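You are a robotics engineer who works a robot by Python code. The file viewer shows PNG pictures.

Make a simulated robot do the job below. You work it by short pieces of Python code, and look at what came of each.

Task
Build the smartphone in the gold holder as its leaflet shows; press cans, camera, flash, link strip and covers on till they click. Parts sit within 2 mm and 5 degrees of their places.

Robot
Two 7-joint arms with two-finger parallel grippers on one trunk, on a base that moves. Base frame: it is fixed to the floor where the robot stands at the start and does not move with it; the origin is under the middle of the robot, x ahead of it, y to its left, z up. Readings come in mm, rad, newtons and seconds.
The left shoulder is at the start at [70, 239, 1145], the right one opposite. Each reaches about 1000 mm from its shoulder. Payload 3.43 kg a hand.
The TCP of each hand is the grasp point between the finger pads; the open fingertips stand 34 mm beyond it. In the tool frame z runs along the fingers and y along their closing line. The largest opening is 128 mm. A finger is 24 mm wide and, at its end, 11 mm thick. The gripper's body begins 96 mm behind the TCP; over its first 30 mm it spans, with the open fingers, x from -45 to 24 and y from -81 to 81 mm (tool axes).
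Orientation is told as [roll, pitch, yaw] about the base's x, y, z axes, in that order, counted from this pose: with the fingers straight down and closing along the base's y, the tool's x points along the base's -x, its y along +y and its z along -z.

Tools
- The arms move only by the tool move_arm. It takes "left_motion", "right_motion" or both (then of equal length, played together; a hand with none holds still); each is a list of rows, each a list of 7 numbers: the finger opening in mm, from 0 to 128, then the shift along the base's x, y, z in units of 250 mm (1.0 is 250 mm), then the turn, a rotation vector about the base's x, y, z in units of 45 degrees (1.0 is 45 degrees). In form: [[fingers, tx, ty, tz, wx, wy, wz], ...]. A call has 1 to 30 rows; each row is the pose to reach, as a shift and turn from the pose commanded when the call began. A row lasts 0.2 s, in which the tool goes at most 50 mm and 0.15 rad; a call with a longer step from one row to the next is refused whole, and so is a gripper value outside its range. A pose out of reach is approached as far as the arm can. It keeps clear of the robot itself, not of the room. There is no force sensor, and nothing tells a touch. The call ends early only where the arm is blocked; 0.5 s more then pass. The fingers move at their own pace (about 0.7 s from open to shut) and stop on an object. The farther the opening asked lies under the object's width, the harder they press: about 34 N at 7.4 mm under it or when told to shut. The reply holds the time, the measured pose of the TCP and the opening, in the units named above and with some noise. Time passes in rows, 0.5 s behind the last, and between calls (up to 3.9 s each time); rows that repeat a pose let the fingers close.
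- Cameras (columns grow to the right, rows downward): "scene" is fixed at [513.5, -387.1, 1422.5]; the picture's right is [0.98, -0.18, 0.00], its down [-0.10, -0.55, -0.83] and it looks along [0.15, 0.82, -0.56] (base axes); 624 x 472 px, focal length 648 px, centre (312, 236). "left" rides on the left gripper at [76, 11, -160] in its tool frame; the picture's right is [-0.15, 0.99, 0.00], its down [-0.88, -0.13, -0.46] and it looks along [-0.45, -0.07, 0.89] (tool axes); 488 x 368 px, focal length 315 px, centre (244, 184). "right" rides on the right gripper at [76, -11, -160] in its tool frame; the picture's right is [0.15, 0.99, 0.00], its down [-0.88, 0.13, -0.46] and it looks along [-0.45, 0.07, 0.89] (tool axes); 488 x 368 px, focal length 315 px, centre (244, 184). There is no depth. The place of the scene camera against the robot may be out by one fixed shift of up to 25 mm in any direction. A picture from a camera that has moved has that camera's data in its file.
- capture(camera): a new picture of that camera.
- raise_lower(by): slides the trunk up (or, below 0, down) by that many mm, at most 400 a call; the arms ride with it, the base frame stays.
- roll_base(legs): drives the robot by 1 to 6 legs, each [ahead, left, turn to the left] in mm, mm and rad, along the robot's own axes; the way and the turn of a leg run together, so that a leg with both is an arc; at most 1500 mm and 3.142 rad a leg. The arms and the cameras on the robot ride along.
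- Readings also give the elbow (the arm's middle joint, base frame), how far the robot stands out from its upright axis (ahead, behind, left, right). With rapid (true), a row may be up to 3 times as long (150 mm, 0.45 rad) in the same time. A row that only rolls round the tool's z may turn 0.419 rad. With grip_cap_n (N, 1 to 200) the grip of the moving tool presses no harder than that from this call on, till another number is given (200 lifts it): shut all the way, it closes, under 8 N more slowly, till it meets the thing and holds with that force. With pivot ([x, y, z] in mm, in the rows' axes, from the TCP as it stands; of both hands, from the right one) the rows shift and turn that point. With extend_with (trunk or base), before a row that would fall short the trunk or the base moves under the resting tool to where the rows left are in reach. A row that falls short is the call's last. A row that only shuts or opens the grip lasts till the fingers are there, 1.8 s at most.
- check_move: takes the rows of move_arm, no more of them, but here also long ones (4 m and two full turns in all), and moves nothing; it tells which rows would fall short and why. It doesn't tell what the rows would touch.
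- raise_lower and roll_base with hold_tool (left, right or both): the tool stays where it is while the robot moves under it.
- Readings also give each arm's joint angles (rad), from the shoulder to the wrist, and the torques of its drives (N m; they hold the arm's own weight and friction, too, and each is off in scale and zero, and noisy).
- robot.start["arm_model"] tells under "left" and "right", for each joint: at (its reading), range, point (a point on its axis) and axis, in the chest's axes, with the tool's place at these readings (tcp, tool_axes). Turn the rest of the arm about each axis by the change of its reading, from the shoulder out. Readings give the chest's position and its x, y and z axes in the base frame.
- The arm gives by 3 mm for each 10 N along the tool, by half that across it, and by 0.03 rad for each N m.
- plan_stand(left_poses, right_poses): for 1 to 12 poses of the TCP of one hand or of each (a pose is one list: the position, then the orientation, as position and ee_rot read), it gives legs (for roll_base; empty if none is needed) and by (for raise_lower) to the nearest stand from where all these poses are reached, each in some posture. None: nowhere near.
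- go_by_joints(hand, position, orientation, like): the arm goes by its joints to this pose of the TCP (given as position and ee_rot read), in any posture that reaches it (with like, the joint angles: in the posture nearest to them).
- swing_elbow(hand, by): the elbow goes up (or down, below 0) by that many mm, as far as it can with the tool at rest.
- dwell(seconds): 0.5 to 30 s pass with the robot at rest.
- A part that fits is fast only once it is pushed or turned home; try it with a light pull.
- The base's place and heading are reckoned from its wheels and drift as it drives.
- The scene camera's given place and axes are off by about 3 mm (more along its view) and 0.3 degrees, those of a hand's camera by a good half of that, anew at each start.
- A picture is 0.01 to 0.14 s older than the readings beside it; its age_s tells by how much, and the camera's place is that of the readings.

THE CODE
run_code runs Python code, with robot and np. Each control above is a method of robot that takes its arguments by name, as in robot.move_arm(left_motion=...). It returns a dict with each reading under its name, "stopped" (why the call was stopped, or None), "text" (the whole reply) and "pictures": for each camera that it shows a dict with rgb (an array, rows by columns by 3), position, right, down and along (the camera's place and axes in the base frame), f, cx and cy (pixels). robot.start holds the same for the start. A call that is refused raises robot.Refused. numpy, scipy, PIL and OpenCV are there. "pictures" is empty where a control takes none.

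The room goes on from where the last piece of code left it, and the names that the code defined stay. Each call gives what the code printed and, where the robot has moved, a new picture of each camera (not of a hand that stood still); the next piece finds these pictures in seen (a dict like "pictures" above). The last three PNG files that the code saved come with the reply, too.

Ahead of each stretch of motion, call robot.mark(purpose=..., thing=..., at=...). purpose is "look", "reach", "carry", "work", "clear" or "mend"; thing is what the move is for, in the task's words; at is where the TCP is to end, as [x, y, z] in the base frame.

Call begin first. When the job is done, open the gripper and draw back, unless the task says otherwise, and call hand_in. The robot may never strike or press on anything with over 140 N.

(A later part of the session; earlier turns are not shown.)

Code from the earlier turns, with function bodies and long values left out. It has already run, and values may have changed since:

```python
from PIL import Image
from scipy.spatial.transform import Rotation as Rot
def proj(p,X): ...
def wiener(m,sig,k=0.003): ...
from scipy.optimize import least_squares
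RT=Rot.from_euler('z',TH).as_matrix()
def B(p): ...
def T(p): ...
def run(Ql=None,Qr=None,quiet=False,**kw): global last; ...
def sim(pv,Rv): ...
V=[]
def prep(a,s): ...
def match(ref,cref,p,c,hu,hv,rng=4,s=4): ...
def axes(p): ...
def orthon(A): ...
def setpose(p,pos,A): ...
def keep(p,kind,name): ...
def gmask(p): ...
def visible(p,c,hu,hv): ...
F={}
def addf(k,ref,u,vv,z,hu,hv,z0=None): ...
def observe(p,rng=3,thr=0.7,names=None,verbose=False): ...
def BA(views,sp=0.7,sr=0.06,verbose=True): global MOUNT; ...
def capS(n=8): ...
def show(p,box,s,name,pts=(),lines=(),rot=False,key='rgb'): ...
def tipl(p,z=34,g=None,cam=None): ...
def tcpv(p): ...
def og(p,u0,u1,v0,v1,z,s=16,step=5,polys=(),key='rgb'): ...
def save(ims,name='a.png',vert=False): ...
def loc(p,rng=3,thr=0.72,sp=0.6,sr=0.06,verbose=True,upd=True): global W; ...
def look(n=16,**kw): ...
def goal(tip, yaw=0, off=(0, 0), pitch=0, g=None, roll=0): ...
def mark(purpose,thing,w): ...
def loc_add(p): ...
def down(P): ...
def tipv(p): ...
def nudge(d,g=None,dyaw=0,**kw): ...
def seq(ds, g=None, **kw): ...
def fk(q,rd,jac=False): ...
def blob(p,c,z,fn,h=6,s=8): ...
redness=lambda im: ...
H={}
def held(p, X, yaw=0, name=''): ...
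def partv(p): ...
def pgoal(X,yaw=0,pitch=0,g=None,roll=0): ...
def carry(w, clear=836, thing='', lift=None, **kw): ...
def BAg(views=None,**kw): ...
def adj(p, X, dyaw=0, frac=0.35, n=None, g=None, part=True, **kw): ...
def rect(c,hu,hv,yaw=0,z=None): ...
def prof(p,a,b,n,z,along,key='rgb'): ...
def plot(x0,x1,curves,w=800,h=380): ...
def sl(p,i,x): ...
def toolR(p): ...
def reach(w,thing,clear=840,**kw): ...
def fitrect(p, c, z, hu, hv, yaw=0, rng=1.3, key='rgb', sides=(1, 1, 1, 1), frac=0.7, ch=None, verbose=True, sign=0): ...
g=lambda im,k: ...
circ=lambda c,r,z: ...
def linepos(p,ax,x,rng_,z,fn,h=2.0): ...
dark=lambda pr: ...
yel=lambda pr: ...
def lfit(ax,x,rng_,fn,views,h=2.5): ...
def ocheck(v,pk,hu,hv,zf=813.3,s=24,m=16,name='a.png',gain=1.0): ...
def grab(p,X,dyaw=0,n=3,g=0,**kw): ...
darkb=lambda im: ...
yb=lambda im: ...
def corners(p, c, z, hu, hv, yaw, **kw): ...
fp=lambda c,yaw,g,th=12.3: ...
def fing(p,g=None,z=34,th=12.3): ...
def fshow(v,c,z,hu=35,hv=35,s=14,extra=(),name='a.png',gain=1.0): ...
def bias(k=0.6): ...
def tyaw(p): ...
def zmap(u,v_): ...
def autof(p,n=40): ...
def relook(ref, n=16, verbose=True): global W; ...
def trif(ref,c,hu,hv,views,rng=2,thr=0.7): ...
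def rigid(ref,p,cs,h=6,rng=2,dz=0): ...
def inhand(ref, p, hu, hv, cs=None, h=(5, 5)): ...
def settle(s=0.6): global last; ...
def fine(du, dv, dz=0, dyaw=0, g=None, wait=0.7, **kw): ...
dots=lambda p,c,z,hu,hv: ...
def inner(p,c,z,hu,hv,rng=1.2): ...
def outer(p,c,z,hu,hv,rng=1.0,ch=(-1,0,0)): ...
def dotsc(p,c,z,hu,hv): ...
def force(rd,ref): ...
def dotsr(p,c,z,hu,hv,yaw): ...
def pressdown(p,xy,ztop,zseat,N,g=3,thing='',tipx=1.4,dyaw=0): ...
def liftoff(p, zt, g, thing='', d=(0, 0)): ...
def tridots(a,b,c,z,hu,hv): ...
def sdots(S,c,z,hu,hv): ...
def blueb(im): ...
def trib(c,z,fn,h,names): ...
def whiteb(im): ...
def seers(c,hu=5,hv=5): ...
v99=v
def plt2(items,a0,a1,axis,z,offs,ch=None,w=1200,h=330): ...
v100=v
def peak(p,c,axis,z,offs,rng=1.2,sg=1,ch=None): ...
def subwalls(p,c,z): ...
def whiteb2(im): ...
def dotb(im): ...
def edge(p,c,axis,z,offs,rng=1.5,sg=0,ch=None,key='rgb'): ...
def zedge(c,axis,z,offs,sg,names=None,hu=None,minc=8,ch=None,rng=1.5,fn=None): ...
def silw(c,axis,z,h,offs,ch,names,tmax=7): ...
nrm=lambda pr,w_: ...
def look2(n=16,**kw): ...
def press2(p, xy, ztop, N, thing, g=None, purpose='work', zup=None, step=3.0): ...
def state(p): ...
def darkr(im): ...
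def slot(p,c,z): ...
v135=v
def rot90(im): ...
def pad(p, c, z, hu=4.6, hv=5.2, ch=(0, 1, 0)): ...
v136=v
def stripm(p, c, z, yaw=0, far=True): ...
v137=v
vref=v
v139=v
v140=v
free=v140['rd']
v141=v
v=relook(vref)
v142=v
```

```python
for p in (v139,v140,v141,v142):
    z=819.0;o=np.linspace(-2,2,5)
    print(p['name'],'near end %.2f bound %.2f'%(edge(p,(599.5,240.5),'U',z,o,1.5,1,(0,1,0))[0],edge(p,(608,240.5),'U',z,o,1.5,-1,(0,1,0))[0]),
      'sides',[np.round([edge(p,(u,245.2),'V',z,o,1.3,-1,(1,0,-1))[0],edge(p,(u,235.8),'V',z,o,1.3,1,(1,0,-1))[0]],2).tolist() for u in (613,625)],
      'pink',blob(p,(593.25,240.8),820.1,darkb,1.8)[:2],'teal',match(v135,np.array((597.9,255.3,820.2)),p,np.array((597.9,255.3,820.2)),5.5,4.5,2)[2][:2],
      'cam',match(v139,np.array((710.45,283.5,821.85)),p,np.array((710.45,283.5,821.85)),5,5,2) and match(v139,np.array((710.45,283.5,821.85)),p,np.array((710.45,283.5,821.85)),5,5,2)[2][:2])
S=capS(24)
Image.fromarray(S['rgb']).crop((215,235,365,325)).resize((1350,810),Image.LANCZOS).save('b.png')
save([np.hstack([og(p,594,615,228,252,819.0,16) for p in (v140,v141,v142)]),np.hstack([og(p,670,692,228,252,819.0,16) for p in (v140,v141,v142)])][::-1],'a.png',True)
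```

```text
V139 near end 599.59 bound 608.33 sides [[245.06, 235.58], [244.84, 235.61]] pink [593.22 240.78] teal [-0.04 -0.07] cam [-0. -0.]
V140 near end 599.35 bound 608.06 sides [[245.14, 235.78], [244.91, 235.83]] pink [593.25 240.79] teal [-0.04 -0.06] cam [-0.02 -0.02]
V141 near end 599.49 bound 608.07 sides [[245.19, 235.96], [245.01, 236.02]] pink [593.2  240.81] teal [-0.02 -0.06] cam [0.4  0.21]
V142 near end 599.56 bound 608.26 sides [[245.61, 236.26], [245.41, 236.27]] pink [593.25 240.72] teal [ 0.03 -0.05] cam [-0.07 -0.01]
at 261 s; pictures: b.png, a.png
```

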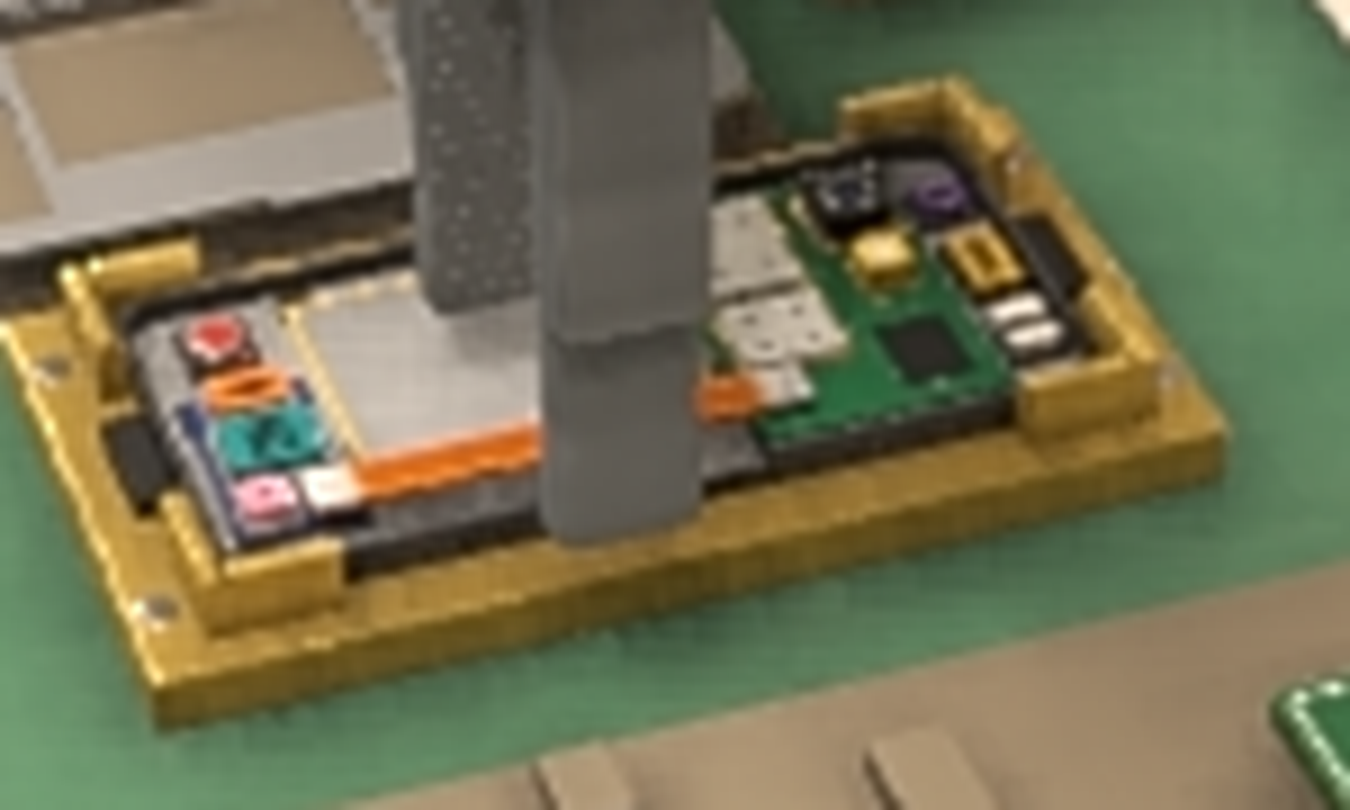

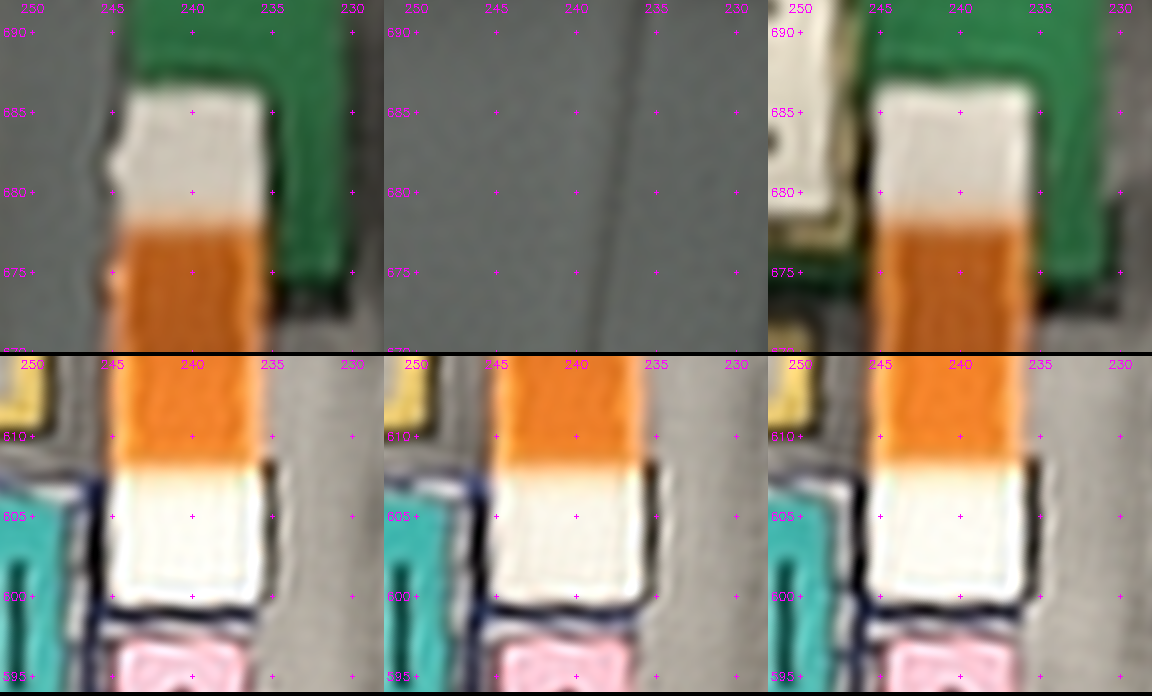

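```python
S=capS(40);S['name']='S'
Sd=dict(S);Sd['rgb']=np.clip(wiener(S['rgb'].astype(np.float32),0.5,0.01),0,255).astype(np.uint8)
ims=[og(S,585,700,222,275,819.0,9),og(v142,585,700,222,275,819.0,9)]
save(ims)
cur=[]
for u,nm in ((593.25,'pink'),(603.8,'near end'),(620,'strip'),(672,'strip far'),(682.5,'far end')):
    cur.append((prof(S,(u,228),(u,256),281,819.0,[(d,0) for d in np.linspace(-2,2,5)])[:,0],nm))
save([plot(228,256,cur,1100,420)],'b.png')
```

```text
at 261 s; pictures: a.png, b.png
```

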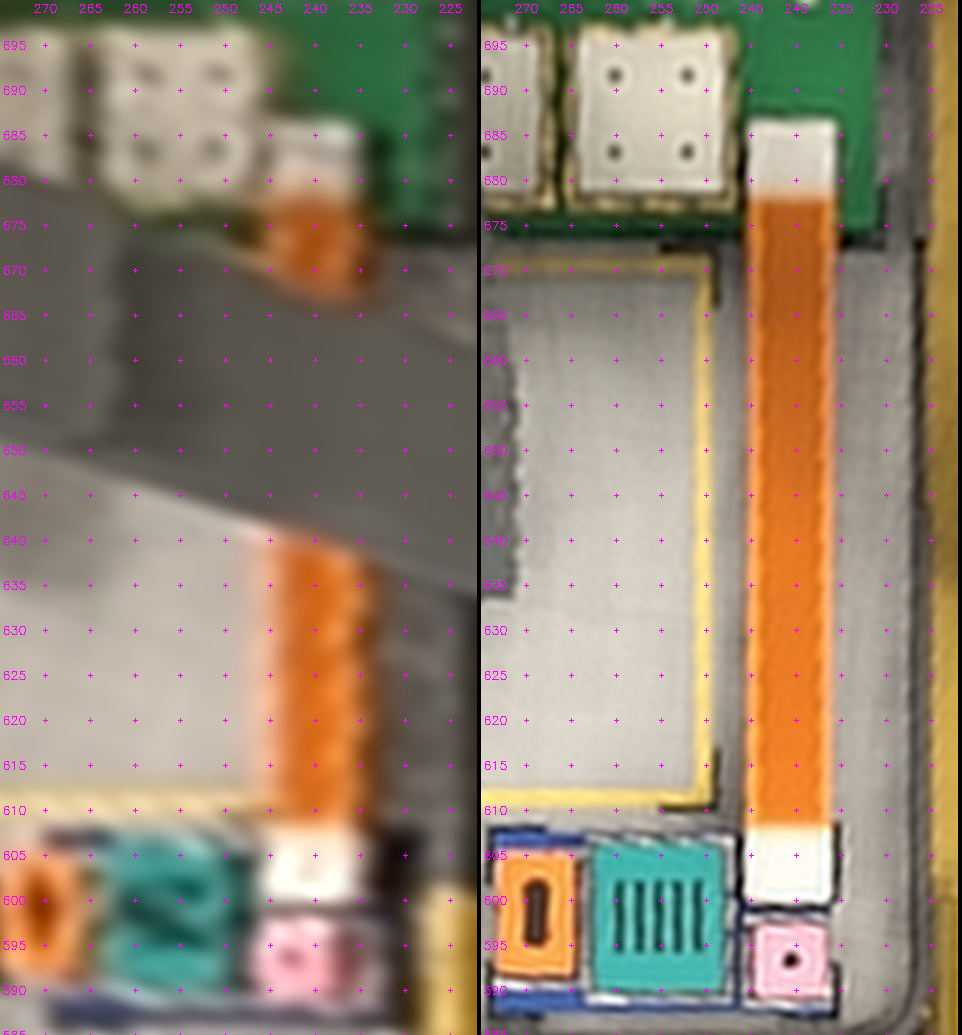

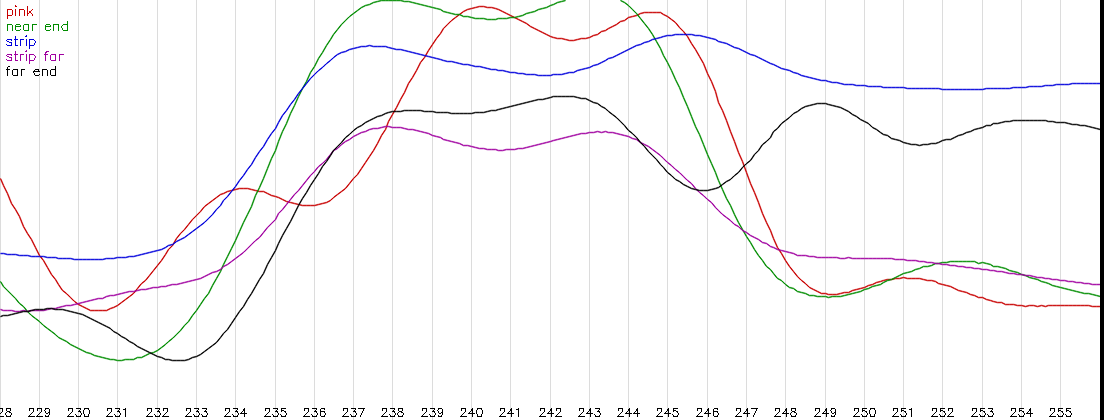

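```python
v=v142;free=v['rd'];t=tipv(v);b=bias(0.5)
d=np.array([642.9,240.7,0])-t+b;d[2]=0
zc=820.0-t[2]          # first touch
rows=[[d[0]*.5,d[1]*.5,0,1],[d[0],d[1],0,1],[d[0],d[1],0,1],[d[0],d[1],-1,1],[d[0],d[1],zc+1.5,1],[d[0],d[1],zc-0.8,1]]
dn=817.6-t[2]-34/2.05
for i in range(1,8): rows.append([d[0]-min(i,2)*0.4-i*0.08,d[1],zc-0.8+(dn-zc+0.8)*(i/7)**1.2,1])
robot.mark(purpose='work',thing='link strip',at=B([642.7,240.7,818.3+34]).tolist())
seq(rows,grip_cap_n=200);settle(0.6)
v=relook(vref);v143=v
print(force(v['rd'],free))
def nearend(p,z=819.0):
    o=np.linspace(-2,2,5);q=match(v139,np.array((710.45,283.5,821.85)),p,np.array((710.45,283.5,821.85)),5,5,2)
    print(p['name'],'near end %.2f bound %.2f'%(edge(p,(599.5,240.5),'U',z,o,1.5,1,(0,1,0))[0],edge(p,(608,240.5),'U',z,o,1.5,-1,(0,1,0))[0]),
      'sides',[np.round([edge(p,(u,245.2),'V',z,o,1.3,-1,(1,0,-1))[0],edge(p,(u,235.8),'V',z,o,1.3,1,(1,0,-1))[0]],2).tolist() for u in (613,625)],
      'pink',blob(p,(593.25,240.8),820.1,darkb,1.8)[:2],'cam',q and q[2][:2])
nearend(v)
S3=capS(30)
save([og(S,585,700,222,275,819.0,9),og(S3,585,700,222,275,819.0,9),og(v,585,700,222,275,819.0,9)])
```

```text
V143 tip [642.17 240.2  817.51] W [-1.49 -1.33 16.62] n 36 med err 0.10 gap 0.1 torq [4.42, 0.43, -2.2, 0.2, -0.12, 0.86, -0.04]
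[-2.34  3.08 36.5 ]
V143 near end 599.33 bound 607.84 sides [[245.58, 236.32], [245.3, 236.35]] pink [593.19 240.78] cam [0.14 0.23]
at 265 s; pictures: scene, left, a.png
```

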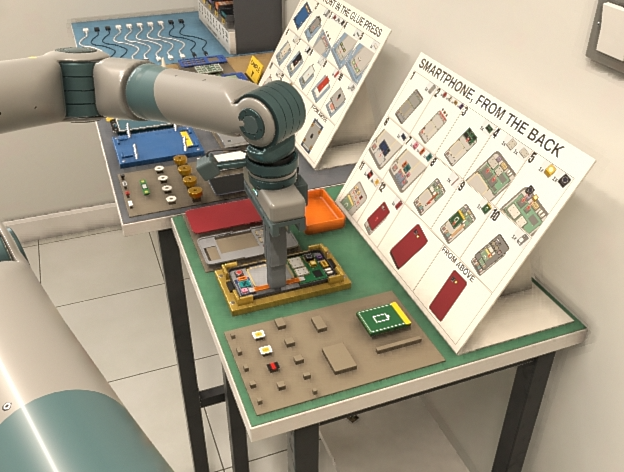

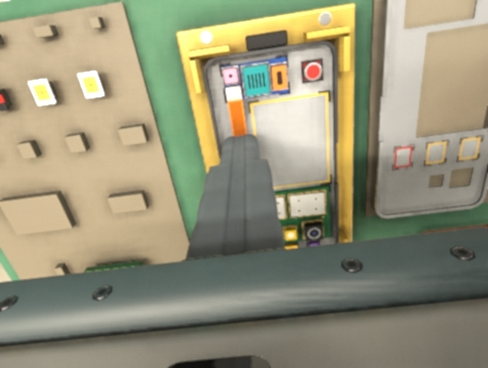

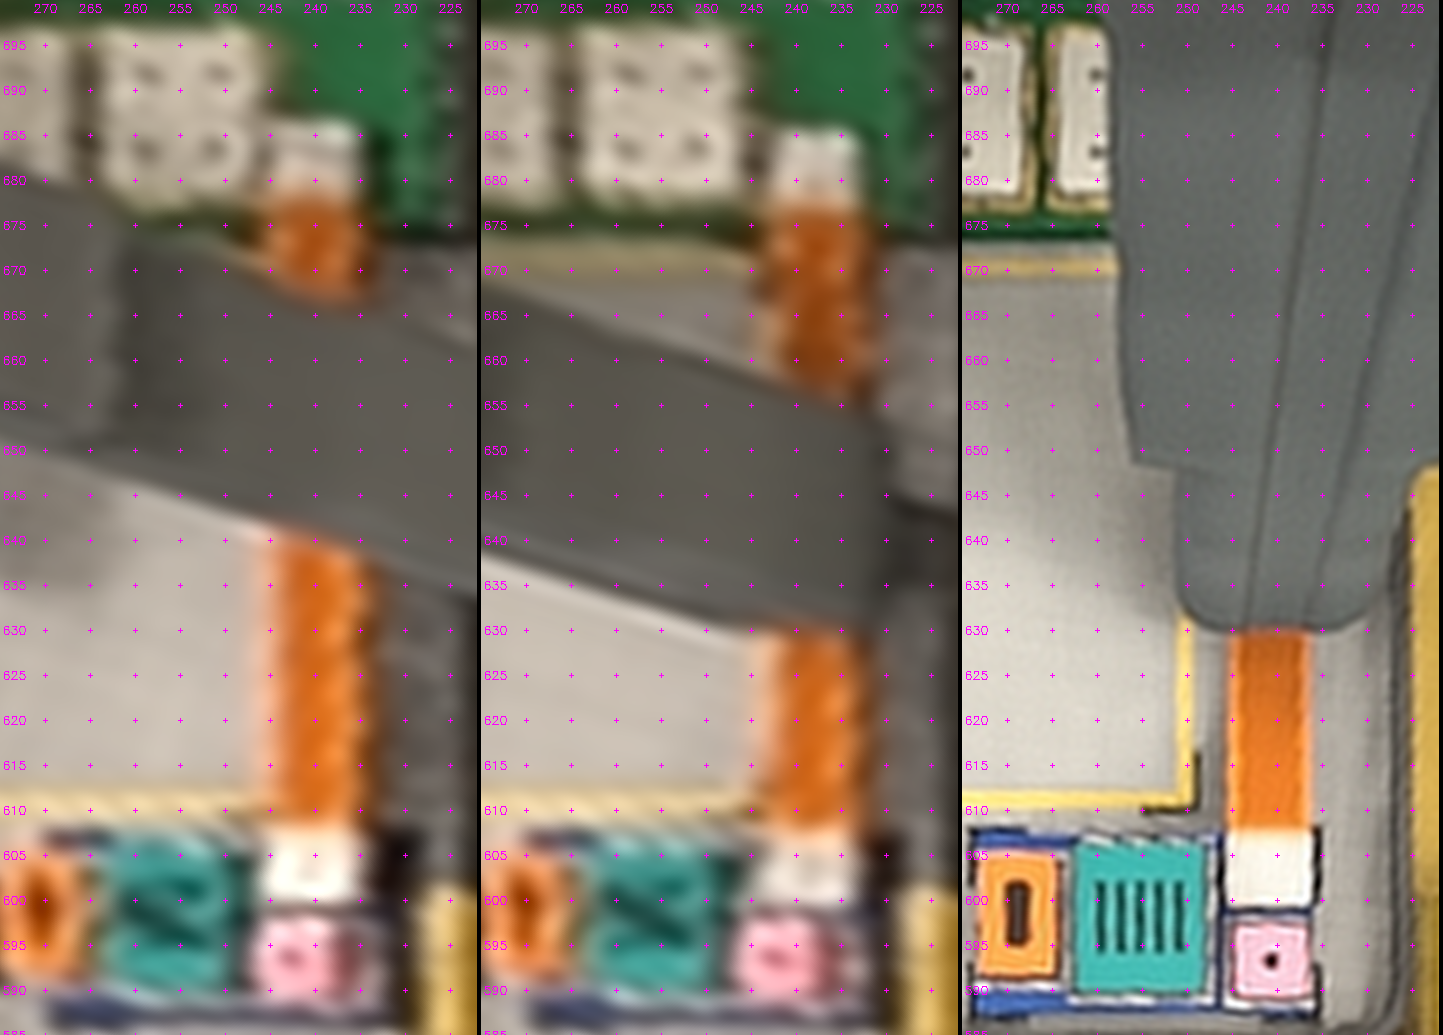

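```python
liftoff(v,825,56,'link strip')
v=relook(vref);v144=v
nearend(v)
for z in (817.6,819.0): stripm(v,(642.7,240.5),z,0)
S4=capS(30)
save([og(S,585,700,222,275,819.0,9),og(S4,585,700,222,275,819.0,9),og(v,585,700,222,275,819.0,9)])
```

```text
V144 tip [641.3  240.19 823.87] W [-2.07 -1.31 -1.13] n 36 med err 0.07 gap 55.7 torq [21.59, 4.33, 10.91, 2.27, -0.1, -0.09, -0.06]
V144 near end 599.05 bound 607.54 sides [[245.78, 236.52], [245.42, 236.39]] pink [593.22 240.72] cam [ 1.01 -0.08]
V144 V [240.91 240.89 240.81] right edge near/far 236.00 235.60 U ends 599.27 686.24 bounds 607.83 677.44
V144 V [240.98 240.98 240.89] right edge near/far 236.10 235.72 U ends 599.05 685.40 bounds 607.54 676.68
at 267 s; pictures: scene, left, a.png
```

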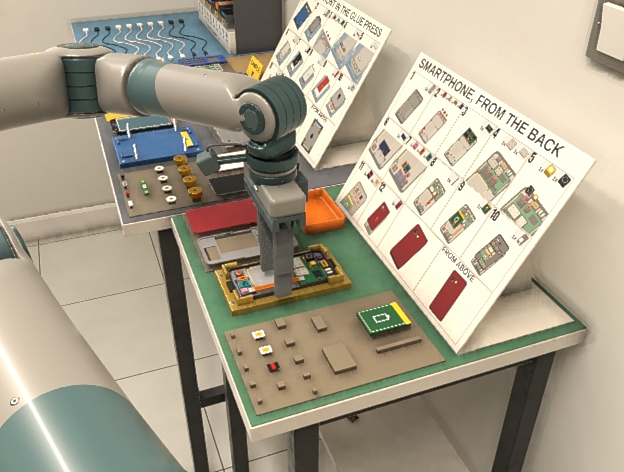

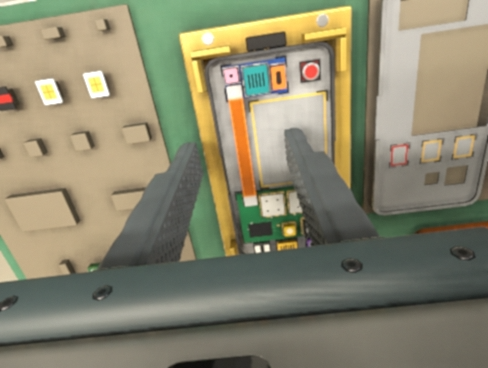

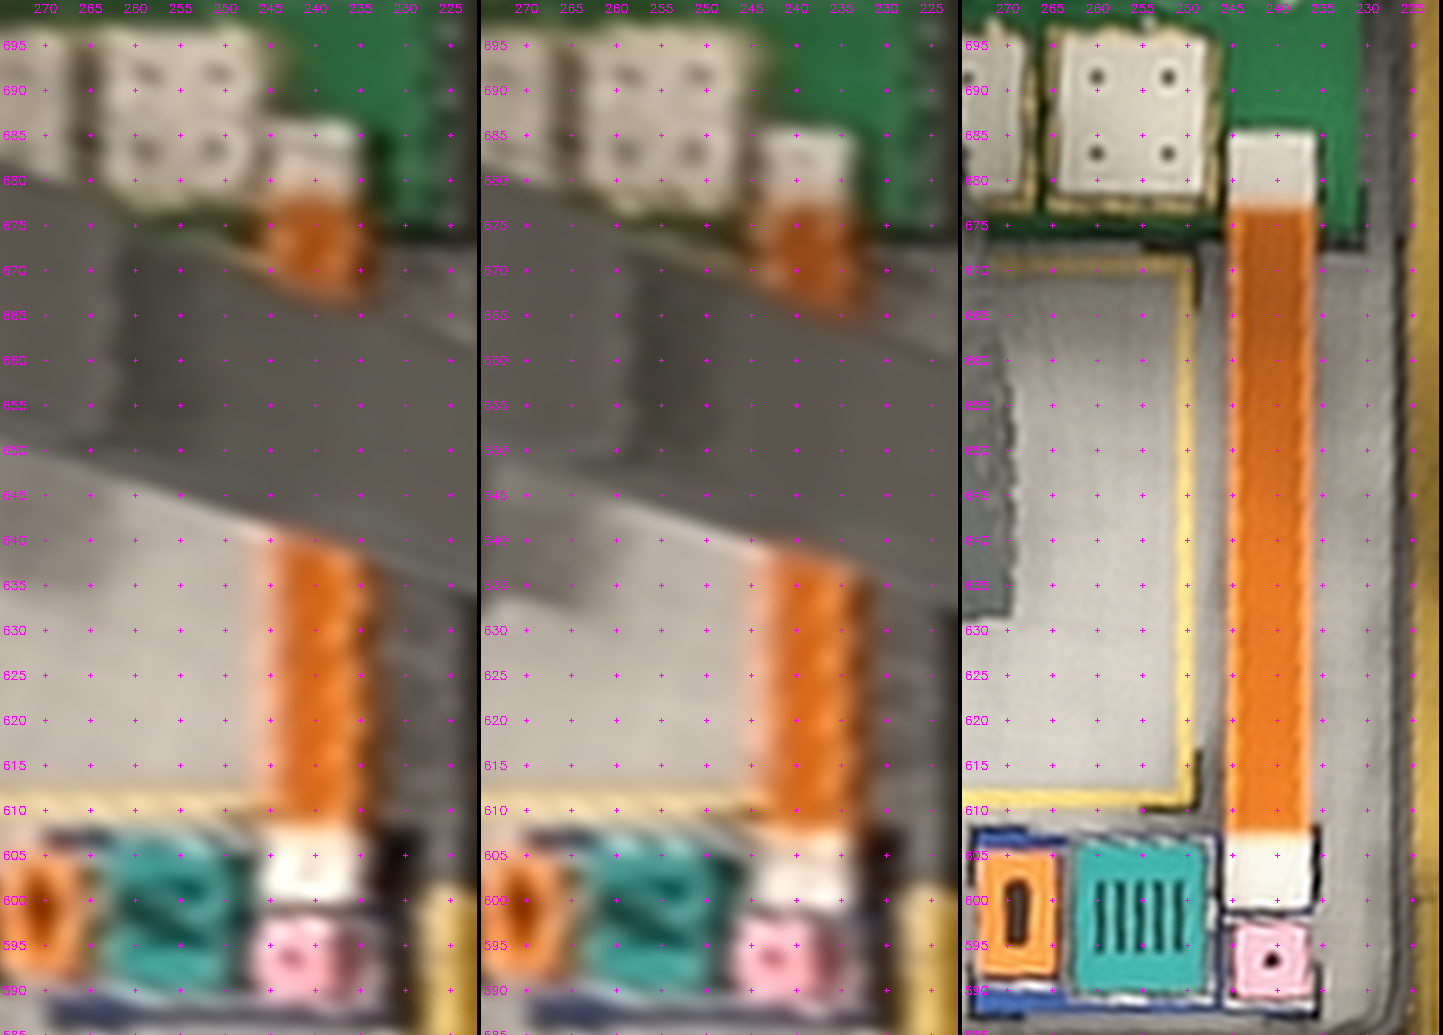

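```python
for nm,cc,hu,hv in (('near',(606,240.5,819),7,8),('mid',(622,240.5,819),6,8),('far',(679,239.5,819),8,6.5),('can',(688,256,817.7),7,7),('flash',(710.5,266.6,820.6),6,6),('pink',(592,240.7,820.1),4,6)):
    q=match(dict(S,kind='S'),np.array(cc),dict(S4,kind='S'),np.array(cc),hu,hv,3);print(nm,q and (round(q[1],2),q[2][:2]))
for p in (v142,v144): dotsr(p,(687.9,256.1),817.75,4.25,4,0);print(blob(p,(707.5,258.7),815.3,dotb,1.8))
vv={p['name']:p for p in V if p is not None and 'name' in p and p.get('kind')!='S'}
print('battery outline')
for k in ('V3','V76','V105','V107','V142','V144','V114','V139'):
    p=vv[k];o=np.linspace(-8,8,9);r=[]
    for c,ax in (((612.4,273.6),'U'),((673.4,262),'U'),((630,250.3),'V'),((625,296.9),'V')):
        r.append(round(peak(p,c,ax,813.3,o,1.6,ch=(0.5,0.5,-1)),2) if visible(p,np.r_[c,813.3],*((2,8) if ax=='U' else (8,2))) else None)
    cp=T(p['position']);print(k,r,cp.round())
print('battery')
for p in (v99,v100,v136,v137,vv['V24'],vv['V33']):
    o=np.linspace(-8,8,9)
    print(p['name'],[round(peak(p,c,ax,814.8,o,1.6),2) for c,ax in (((731,119.8),'U'),((741,97.7),'V'),((772,97.7),'V'),((741,142),'V'),((772,142),'V'))],
      np.round([edge(p,(791,128),'U',814.8,o,2,-1,(1,0,0))[0],edge(p,(782.5,128),'U',814.8,o,2,1,(1,0,0))[0],edge(p,(787,144.4),'V',814.8,[-2,0,2],2,-1,(1,0,0))[0],edge(p,(787,95.3),'V',814.8,[-2,0,2],2,1,(1,0,0))[0],edge(p,(728.5,120),'U',814.8,o,1.5,1,(-1,1,0))[0]],2),T(p['position']).round())
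save([og(v99,722,798,88,152,814.8,9),og(v136,722,798,88,152,814.8,9)])
```

```text
near (0.91, array([-0.67, -1.21]))
mid None
far (0.9, array([-1.06, -1.34]))
can (0.94, array([-0.17, -0.07]))
flash (0.96, array([-0.08,  0.07]))
pink (0.98, array([0.04, 0.02]))
V142 centre [688.15 256.18] yaw 0.01 scale 1.012
[707.77 258.82 815.3 ]
V144 centre [687.99 256.15] yaw -0.25 scale 1.003
[707.88 258.64 815.3 ]
battery outline
V3 [np.float64(612.56), np.float64(673.49), np.float64(250.12), np.float64(297.1)] [ 572.  209. 1042.]
V76 [np.float64(612.55), np.float64(673.48), np.float64(250.08), np.float64(297.1)] [ 549.  180. 1012.]
V105 [np.float64(612.59), np.float64(673.62), np.float64(250.26), np.float64(297.18)] [ 699.  210. 1021.]
V107 [np.float64(612.56), np.float64(673.61), np.float64(250.25), np.float64(297.15)] [ 699.  207. 1021.]
V142 [np.float64(612.5), np.float64(673.47), np.float64(250.19), np.float64(297.21)] [ 569.  255. 1019.]
V144 [np.float64(612.5), np.float64(673.47), np.float64(250.18), np.float64(297.19)] [ 567.  253. 1018.]
V114 [None, np.float64(673.38), None, None] [ 587.  182. 1020.]
V139 [np.float64(612.49), None, None, np.float64(297.21)] [ 568.  252. 1013.]
battery
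V99 [np.float64(730.84), np.float64(98.66), np.float64(98.68), np.float64(141.21), np.float64(141.23)] [790.42 781.58 144.33  95.78 727.61] [ 662.   76. 1013.]
V100 [np.float64(730.87), np.float64(98.64), np.float64(98.66), np.float64(141.16), np.float64(141.14)] [790.24 781.5  144.21  95.8  727.68] [ 663.   76. 1004.]
V136 [np.float64(730.85), np.float64(98.68), np.float64(98.64), np.float64(141.37), np.float64(141.28)] [790.71 781.77 144.4   95.76 727.75] [ 684.   83. 1011.]
V137 [np.float64(730.81), np.float64(98.64), np.float64(98.59), np.float64(141.27), np.float64(141.21)] [790.54 781.65 144.16  96.86 727.7 ] [ 684.   83. 1003.]
V24 [np.float64(730.79), np.float64(98.71), np.float64(98.68), np.float64(141.3), np.float64(141.28)] [790.65 781.54 144.61  95.59 727.53] [ 646.  257. 1019.]
V33 [np.float64(730.82), np.float64(98.62), np.float64(98.62), np.float64(142.34), np.float64(141.06)] [790.59 781.62 144.    95.66 727.65] [ 642.  108. 1004.]
at 267 s; pictures: a.png
```

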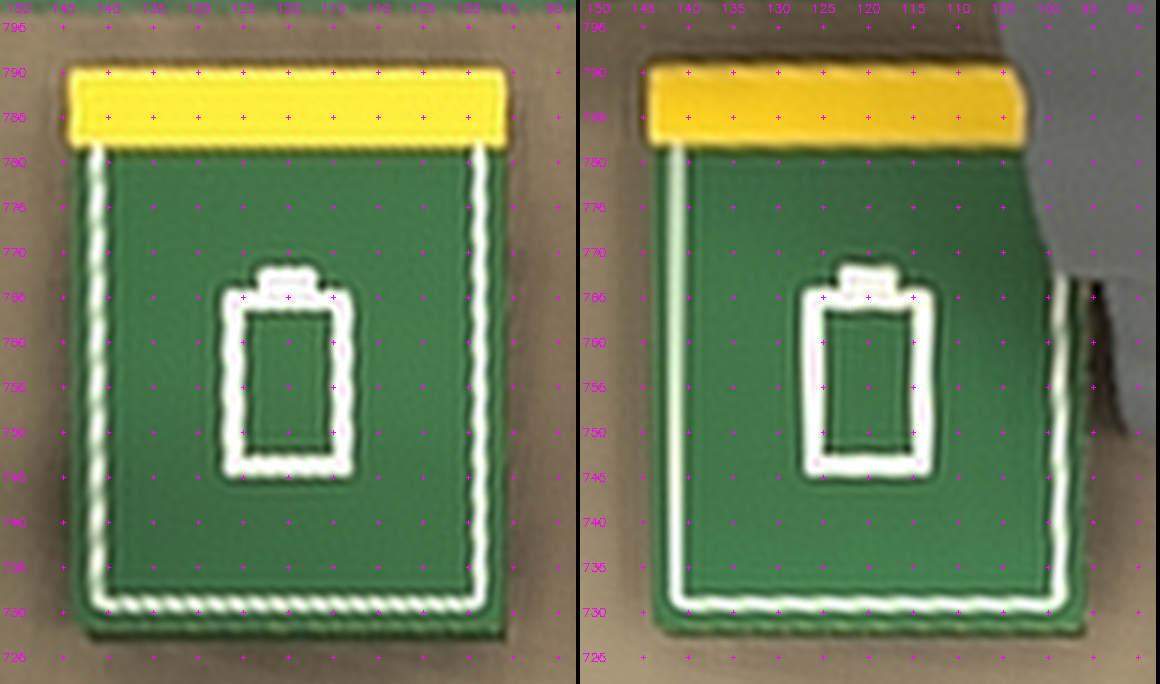

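```python
W0=np.array([-2.8,-2.0,-0.7]);W=W0.copy()
w=goal([759.15,119.96,820.8],0,g=55)
Q=carry(w,840);mark('reach','battery',w);run(Q,quiet=True,grip_cap_n=200);settle(0.7)
v=look2();v145=v;vpre=v
def batm(p,c,z,yaw=0):
    o=np.linspace(-5,5,7);R=Rot.from_euler('z',yaw,degrees=True).as_matrix()[:2,:2];c=np.array(c[:2])
    P=[(-28.32,-14,'U'),(-28.32,14,'U'),(-22,-21.3,'V'),(-22,21.3,'V')]
    r=[peak(p,c+R@[a,b],ax,z,o,1.6) for a,b,ax in P]
    ic=[peak(p,c+R@[a,b],ax,z,np.linspace(-3,3,5),1.8) for a,b,ax in [(-12.9,0,'U'),(-3,-6.1,'V'),(-3,6.1,'V')]]
    far=edge(p,c+R@[22.45,-4],'U',z,o,2,1,(1,0,0))[0]
    print(p['name'],'U %.2f V %.2f yaw %.2f'%((r[0]+r[1])/2+28.32,(r[2]+r[3])/2,np.degrees((r[0]-r[1])/28)),'width %.2f'%(r[3]-r[2]),'icon U %.2f V %.2f'%(ic[0]+12.9,(ic[1]+ic[2])/2),'band %.2f'%(far-22.45))
batm(v99,(759.15,119.96),814.8);batm(v,(759.15,119.96),814.8)
fshow(v,(759,120),814.8,38,45,10)
```

```text
V145 tip [758.92 120.07 820.53] W [-2.88 -1.91 -0.97] dcam [-0.9   0.11 -0.73] [-0.01 -0.    0.02] tcpread-vis [1.18 0.22 1.37] rot [0.03 0.25 0.02] gap 55.7
    bat_icon:0.07 bat_c:0.06 b_chip:0.38 p_white:0.23
V99 U 759.16 V 119.93 yaw -0.02 width 42.54 icon U 759.16 V 119.99 band 759.17
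V145 U 759.14 V 120.04 yaw -0.08 width 42.49 icon U 759.09 V 120.07 band 759.14
at 270 s; pictures: scene, left, a.png
```

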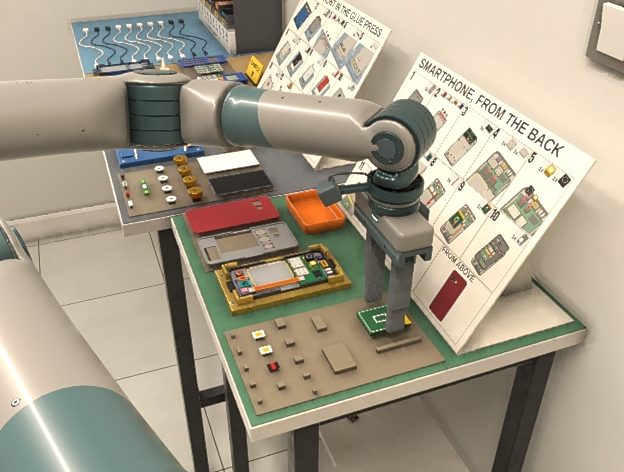

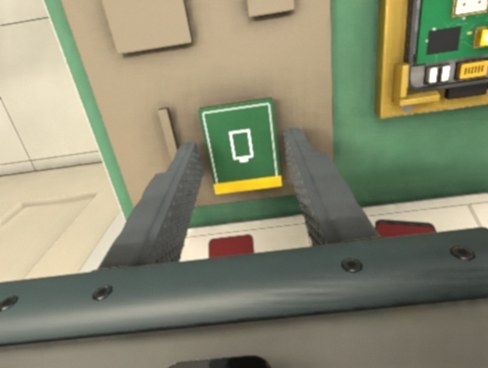

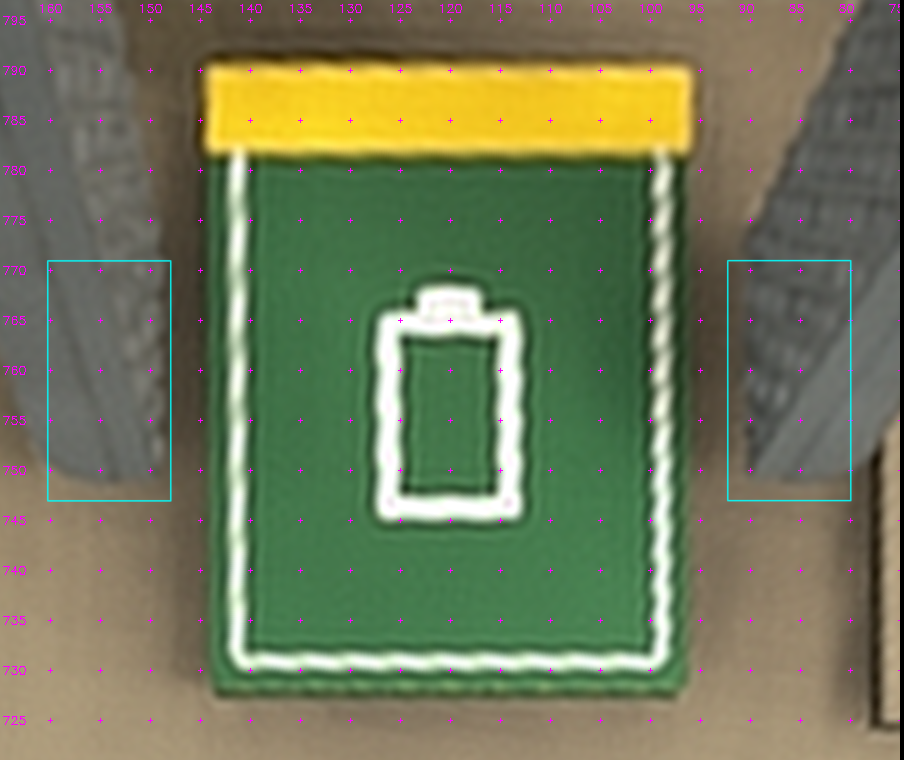

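```python
X=np.array([759.15,120.03,814.0])+bias(0.5)
robot.mark(purpose='reach',thing='battery',at=B(X+[0,0,34]).tolist())
r=grab(v,X,0,4,grip_cap_n=15);settle(0.6)
for k in ('bat_icon','bat_c'):F[k]['alive']=False
H.update(size=(31,24));held(v,[759.15,120,814.8],0);H['size']=(33,26)
v=relook(v145);v146=v
batm(v,(759.15,119.96),814.8)
fshow(v,(759,120),814.8,38,45,10)
```

```text
in hand at [-0.25 -0.07 39.73]
V146 tip [760.05 120.19 813.77] W [-1.92 -1.74 -1.07] n 22 med err 0.07 gap 47.3 torq [28.94, 0.02, 10.03, 3.13, 0.05, -0.13, -0.05]
V146 U 759.13 V 120.27 yaw 0.13 width 42.50 icon U 759.12 V 120.36 band 759.11
at 273 s; pictures: scene, left, a.png
```

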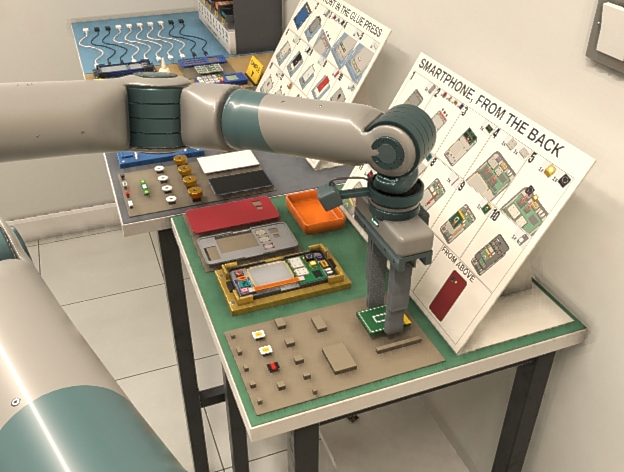

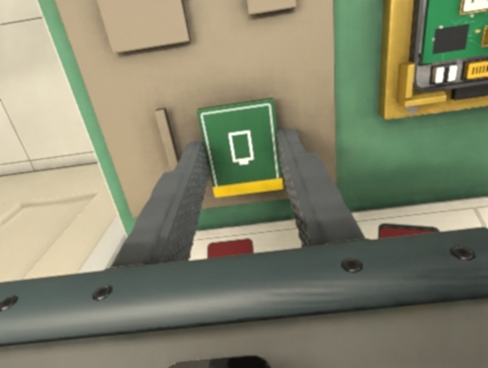

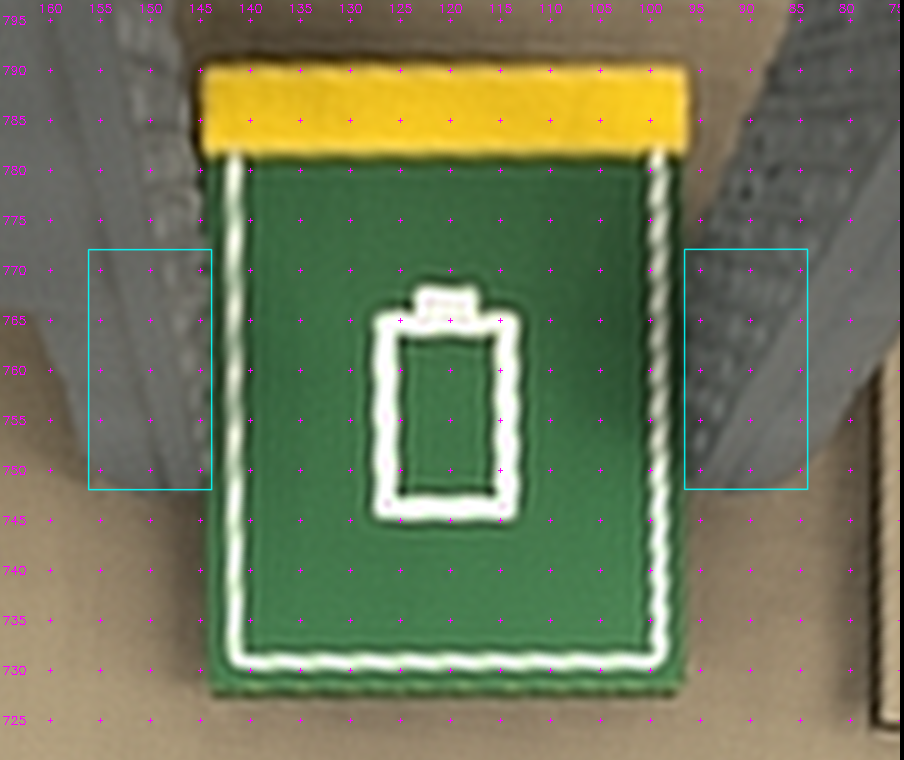

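```python
held(v,[759.13,120.3,814.8],0.1,'battery');H['size']=(31.2,24.2)
W0=np.array([-2.1,-0.9,-0.1]);W=W0.copy()
tg=np.array([643.02,273.67])
w=pgoal([tg[0],tg[1],827.5],-0.1)
mark('carry','battery',w)
run(carry(w,843),quiet=True);settle(0.7)
for k in ('pk_bat','pk_bat2','pk_bat4','b_conn'):F[k]['alive']=False
v=look2();vref=v;v147=v
X,e=partv(v);print(X,e);batm(v,X,X[2],e[2])
print(blob(v,(593.25,240.8),820.1,darkb,1.8),match(v144,np.array((597.9,255.3,820.2)),v,np.array((597.9,255.3,820.2)),5.5,4.5,2),match(v144,np.array((598.3,288.8,817.3)),v,np.array((598.3,288.8,817.3)),5,5,2))
ocheck(v,tg,31.2,24.2,813.3,s=9,m=20)
```

```text
in hand at [ 0.92  0.11 32.97]
V147 tip [643.94 272.78 826.56] W [-1.92 -1.58 -0.01] dcam [-0.9   1.84 -0.17] [0.01 0.01 0.04] tcpread-vis [ 1.82 -0.02  0.54] rot [-0.15  0.31  0.15] gap 47.3
    sim1:0.15 simpk:0.12 screwL:0.40 holdNL:0.37 simpk2:0.24 simpk1:0.03 camhole:0.07 screwR:0.11
[643.02 272.9  827.59] [-0.08  0.02  0.11]
V147 U 643.03 V 272.85 yaw 0.18 width 42.51 icon U 643.01 V 272.95 band 643.00
[593.17 240.64 820.1 ] (array([203.01,  83.18]), 0.9460287094116211, array([-0.07, -0.1 ,  0.  ])) (array([257.31,  75.12]), 0.9773219227790833, array([-0.01,  0.07,  0.  ]))
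part [643.02 272.9  827.59] ang [-0.08  0.02  0.11] err [-0.   -0.77] torq [21.61, 4.23, 11.31, 2.22, -0.09, -0.11, -0.07]
at 276 s; pictures: scene, left, a.png
```

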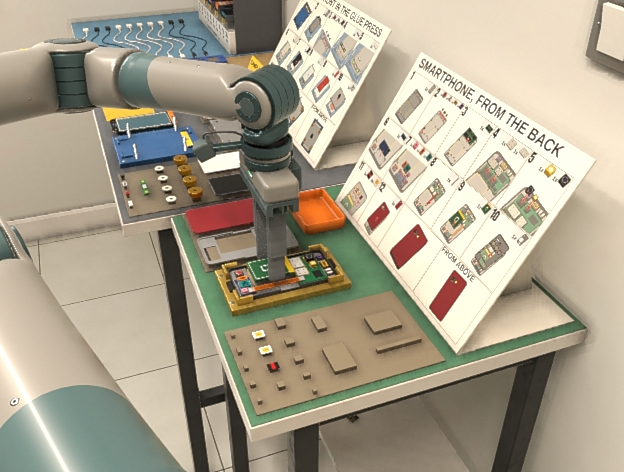

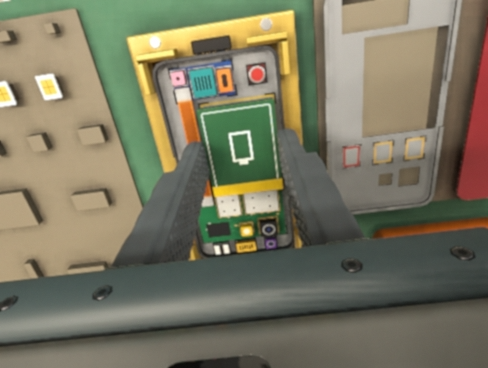

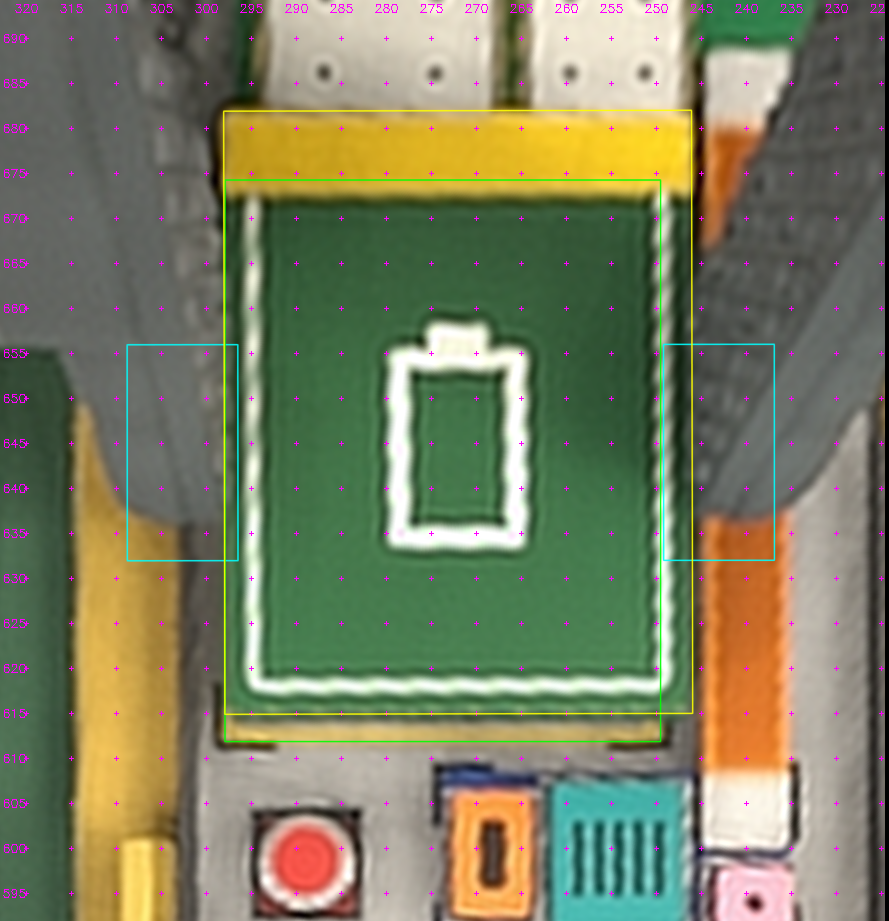

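```python
W0=np.array([-2.1,-1.1,-0.1])
X=np.r_[tg,820.7]+bias(0.5)
adj(v,X,-0.13);settle(0.6)
v=relook(vref);v148=v
X,e=partv(v);print(X,e,X[:2]-tg,force(v['rd'],vref['rd']));batm(v,X,X[2],e[2])
```

```text
V148 tip [644.16 274.17 819.8 ] W [-1.85 -0.9   0.08] n 38 med err 0.09 gap 47.4 torq [20.86, 6.06, 10.76, 1.74, -0.43, -0.48, -0.06]
[643.24 274.29 820.83] [ 0.21 -0.08 -0.38] [0.22 0.62] [-0.1  -2.08  1.08]
V148 U 643.27 V 274.39 yaw -0.40 width 42.52 icon U 643.25 V 274.34 band 643.10
at 278 s; pictures: scene, left
```

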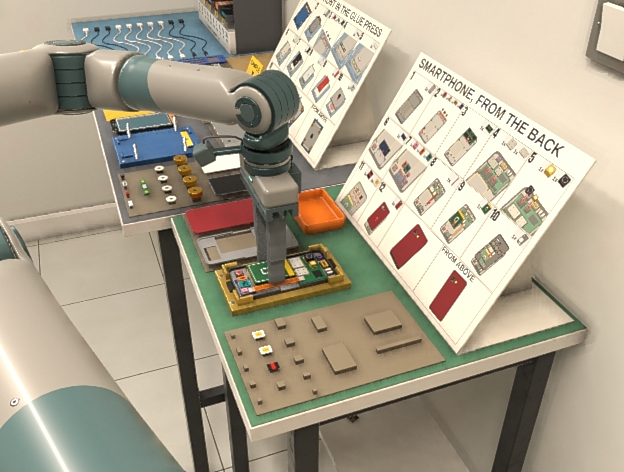

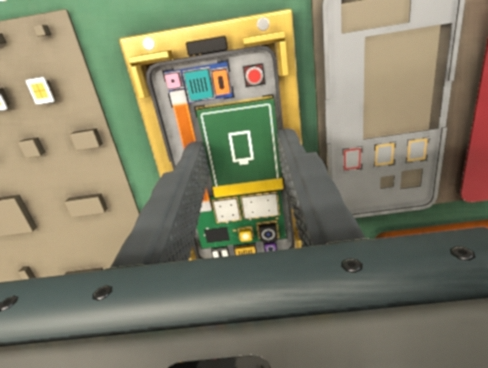

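```python
Q=np.array([np.r_[0,B([-0.15,-0.85,0.1]),0,0,np.radians(0.3)],np.r_[0,B([-0.15,-0.85,-0.8]),0,0,np.radians(0.3)]])
run(Q,quiet=True);settle(0.6)
v=relook(vref);v149=v
X,e=partv(v);print(X,e,X[:2]-tg,force(v['rd'],vref['rd']));batm(v,X,X[2],e[2])
ocheck(v,tg,31.2,24.2,813.3,s=10,m=12)
```

```text
V149 tip [643.99 274.11 819.56] W [-1.85 -0.05  0.63] n 38 med err 0.10 gap 47.4 torq [20.77, 5.06, 10.54, 1.91, -0.24, -0.47, -0.03]
[643.07 274.22 820.59] [ 0.12 -0.05  0.08] [0.05 0.55] [ 0.39 -1.41  1.31]
V149 U 643.18 V 274.25 yaw -0.23 width 42.48 icon U 643.17 V 274.26 band 643.16
part [643.07 274.22 820.59] ang [ 0.12 -0.05  0.08] err [0.05 0.55] torq [20.77, 5.06, 10.54, 1.91, -0.24, -0.47, -0.03]
at 279 s; pictures: scene, a.png
```

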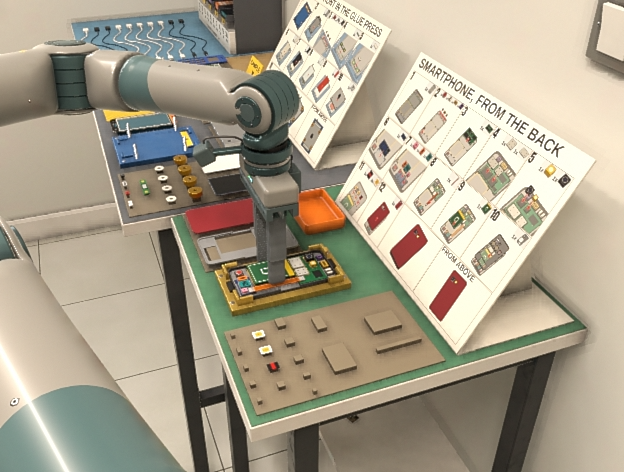

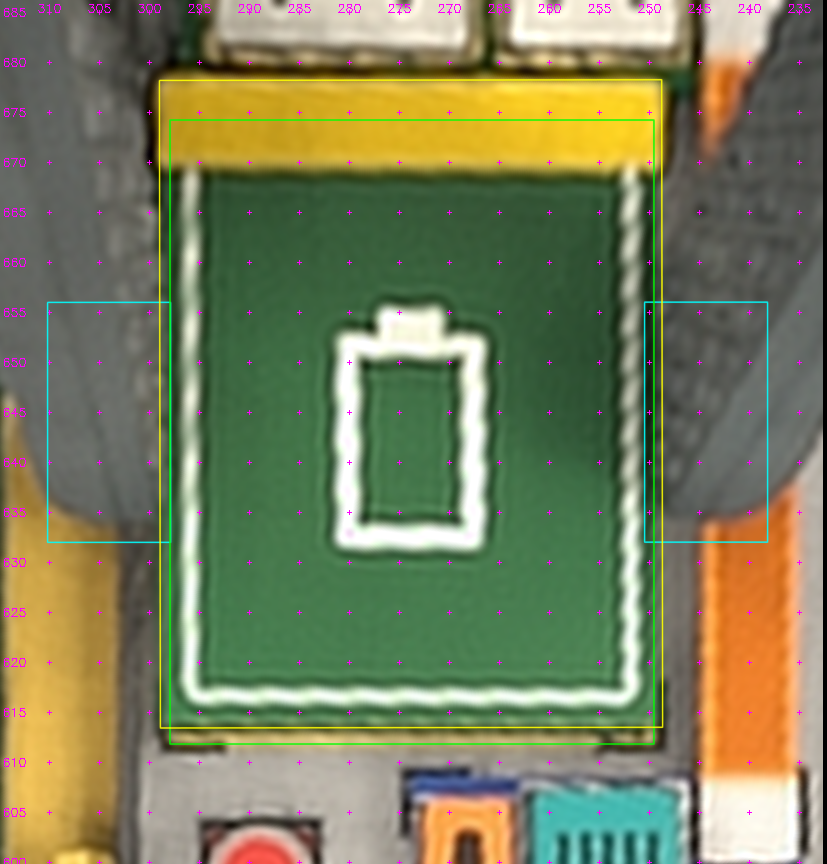

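```python
seq([[0,0.1,1.4],[0,0.25,2.2]]);settle(0.6)
v=relook(vref);v150=v
X,e=partv(v);print(X,e,X[:2]-tg,force(v['rd'],vref['rd']));batm(v,X,X[2],e[2])
```

```text
V150 tip [643.84 273.24 820.8 ] W [-1.99 -1.21 -0.33] n 38 med err 0.09 gap 47.3 torq [21.26, 4.02, 11.22, 2.23, -0.09, -0.12, -0.07]
[642.92 273.35 821.83] [ 0.19 -0.03  0.13] [-0.1  -0.32] [0.02 0.05 0.51]
V150 U 642.74 V 273.32 yaw -0.08 width 42.53 icon U 642.59 V 273.41 band 642.05
at 281 s; pictures: scene
```

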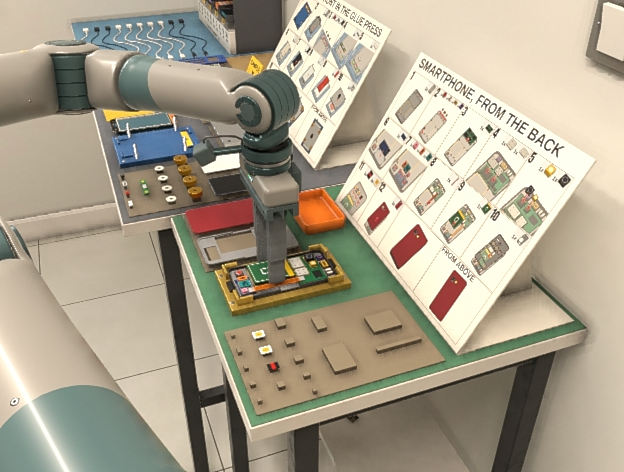

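```python
def batpose(p,X0,ref=None):
    # pose of the battery from template points
    ref=v145;c0=np.array([759.14,120.04,814.8])
    pts=[(-27,-20),(-27,20),(-12,-5),(-12,5),(6,-4),(6,4),(22,-20),(22,20)]
    A=[];uv=[]
    for a,b in pts:
        q=match(ref,c0+[a,b,0],p,np.array(X0)+[a,b,0],3.5,3.5,2)
        if q and q[1]>0.8:A.append([a,b,0]);uv.append(q[0])
    A=np.array(A,float);uv=np.array(uv)
    def res(x): return (proj(p,(Rot.from_euler('xyz',x[3:],degrees=True).apply(A)+x[:3])@RT.T)-uv).ravel()
    s=least_squares(res,np.r_[X0,0,0,0]);print(p['name'],len(A),s.x.round(2),'rms %.2f'%np.sqrt((s.fun**2).mean()));return s.x
for p in (v147,v148,v149,v150): batpose(p,partv(p)[0])
save([og(p,600,690,235,312,820.5,7) for p in (v149,v150)])
```

```text
V147 8 [643.01 272.92 827.63  -0.01   0.25   0.09] rms 0.03
V148 8 [643.2  274.3  820.93   0.52   0.69  -0.27] rms 0.03
V149 8 [643.11 274.24 820.8    0.82   0.27  -0.02] rms 0.03
V150 8 [642.57 273.38 821.6    0.98   1.87   0.12] rms 0.02
at 281 s; pictures: a.png
```

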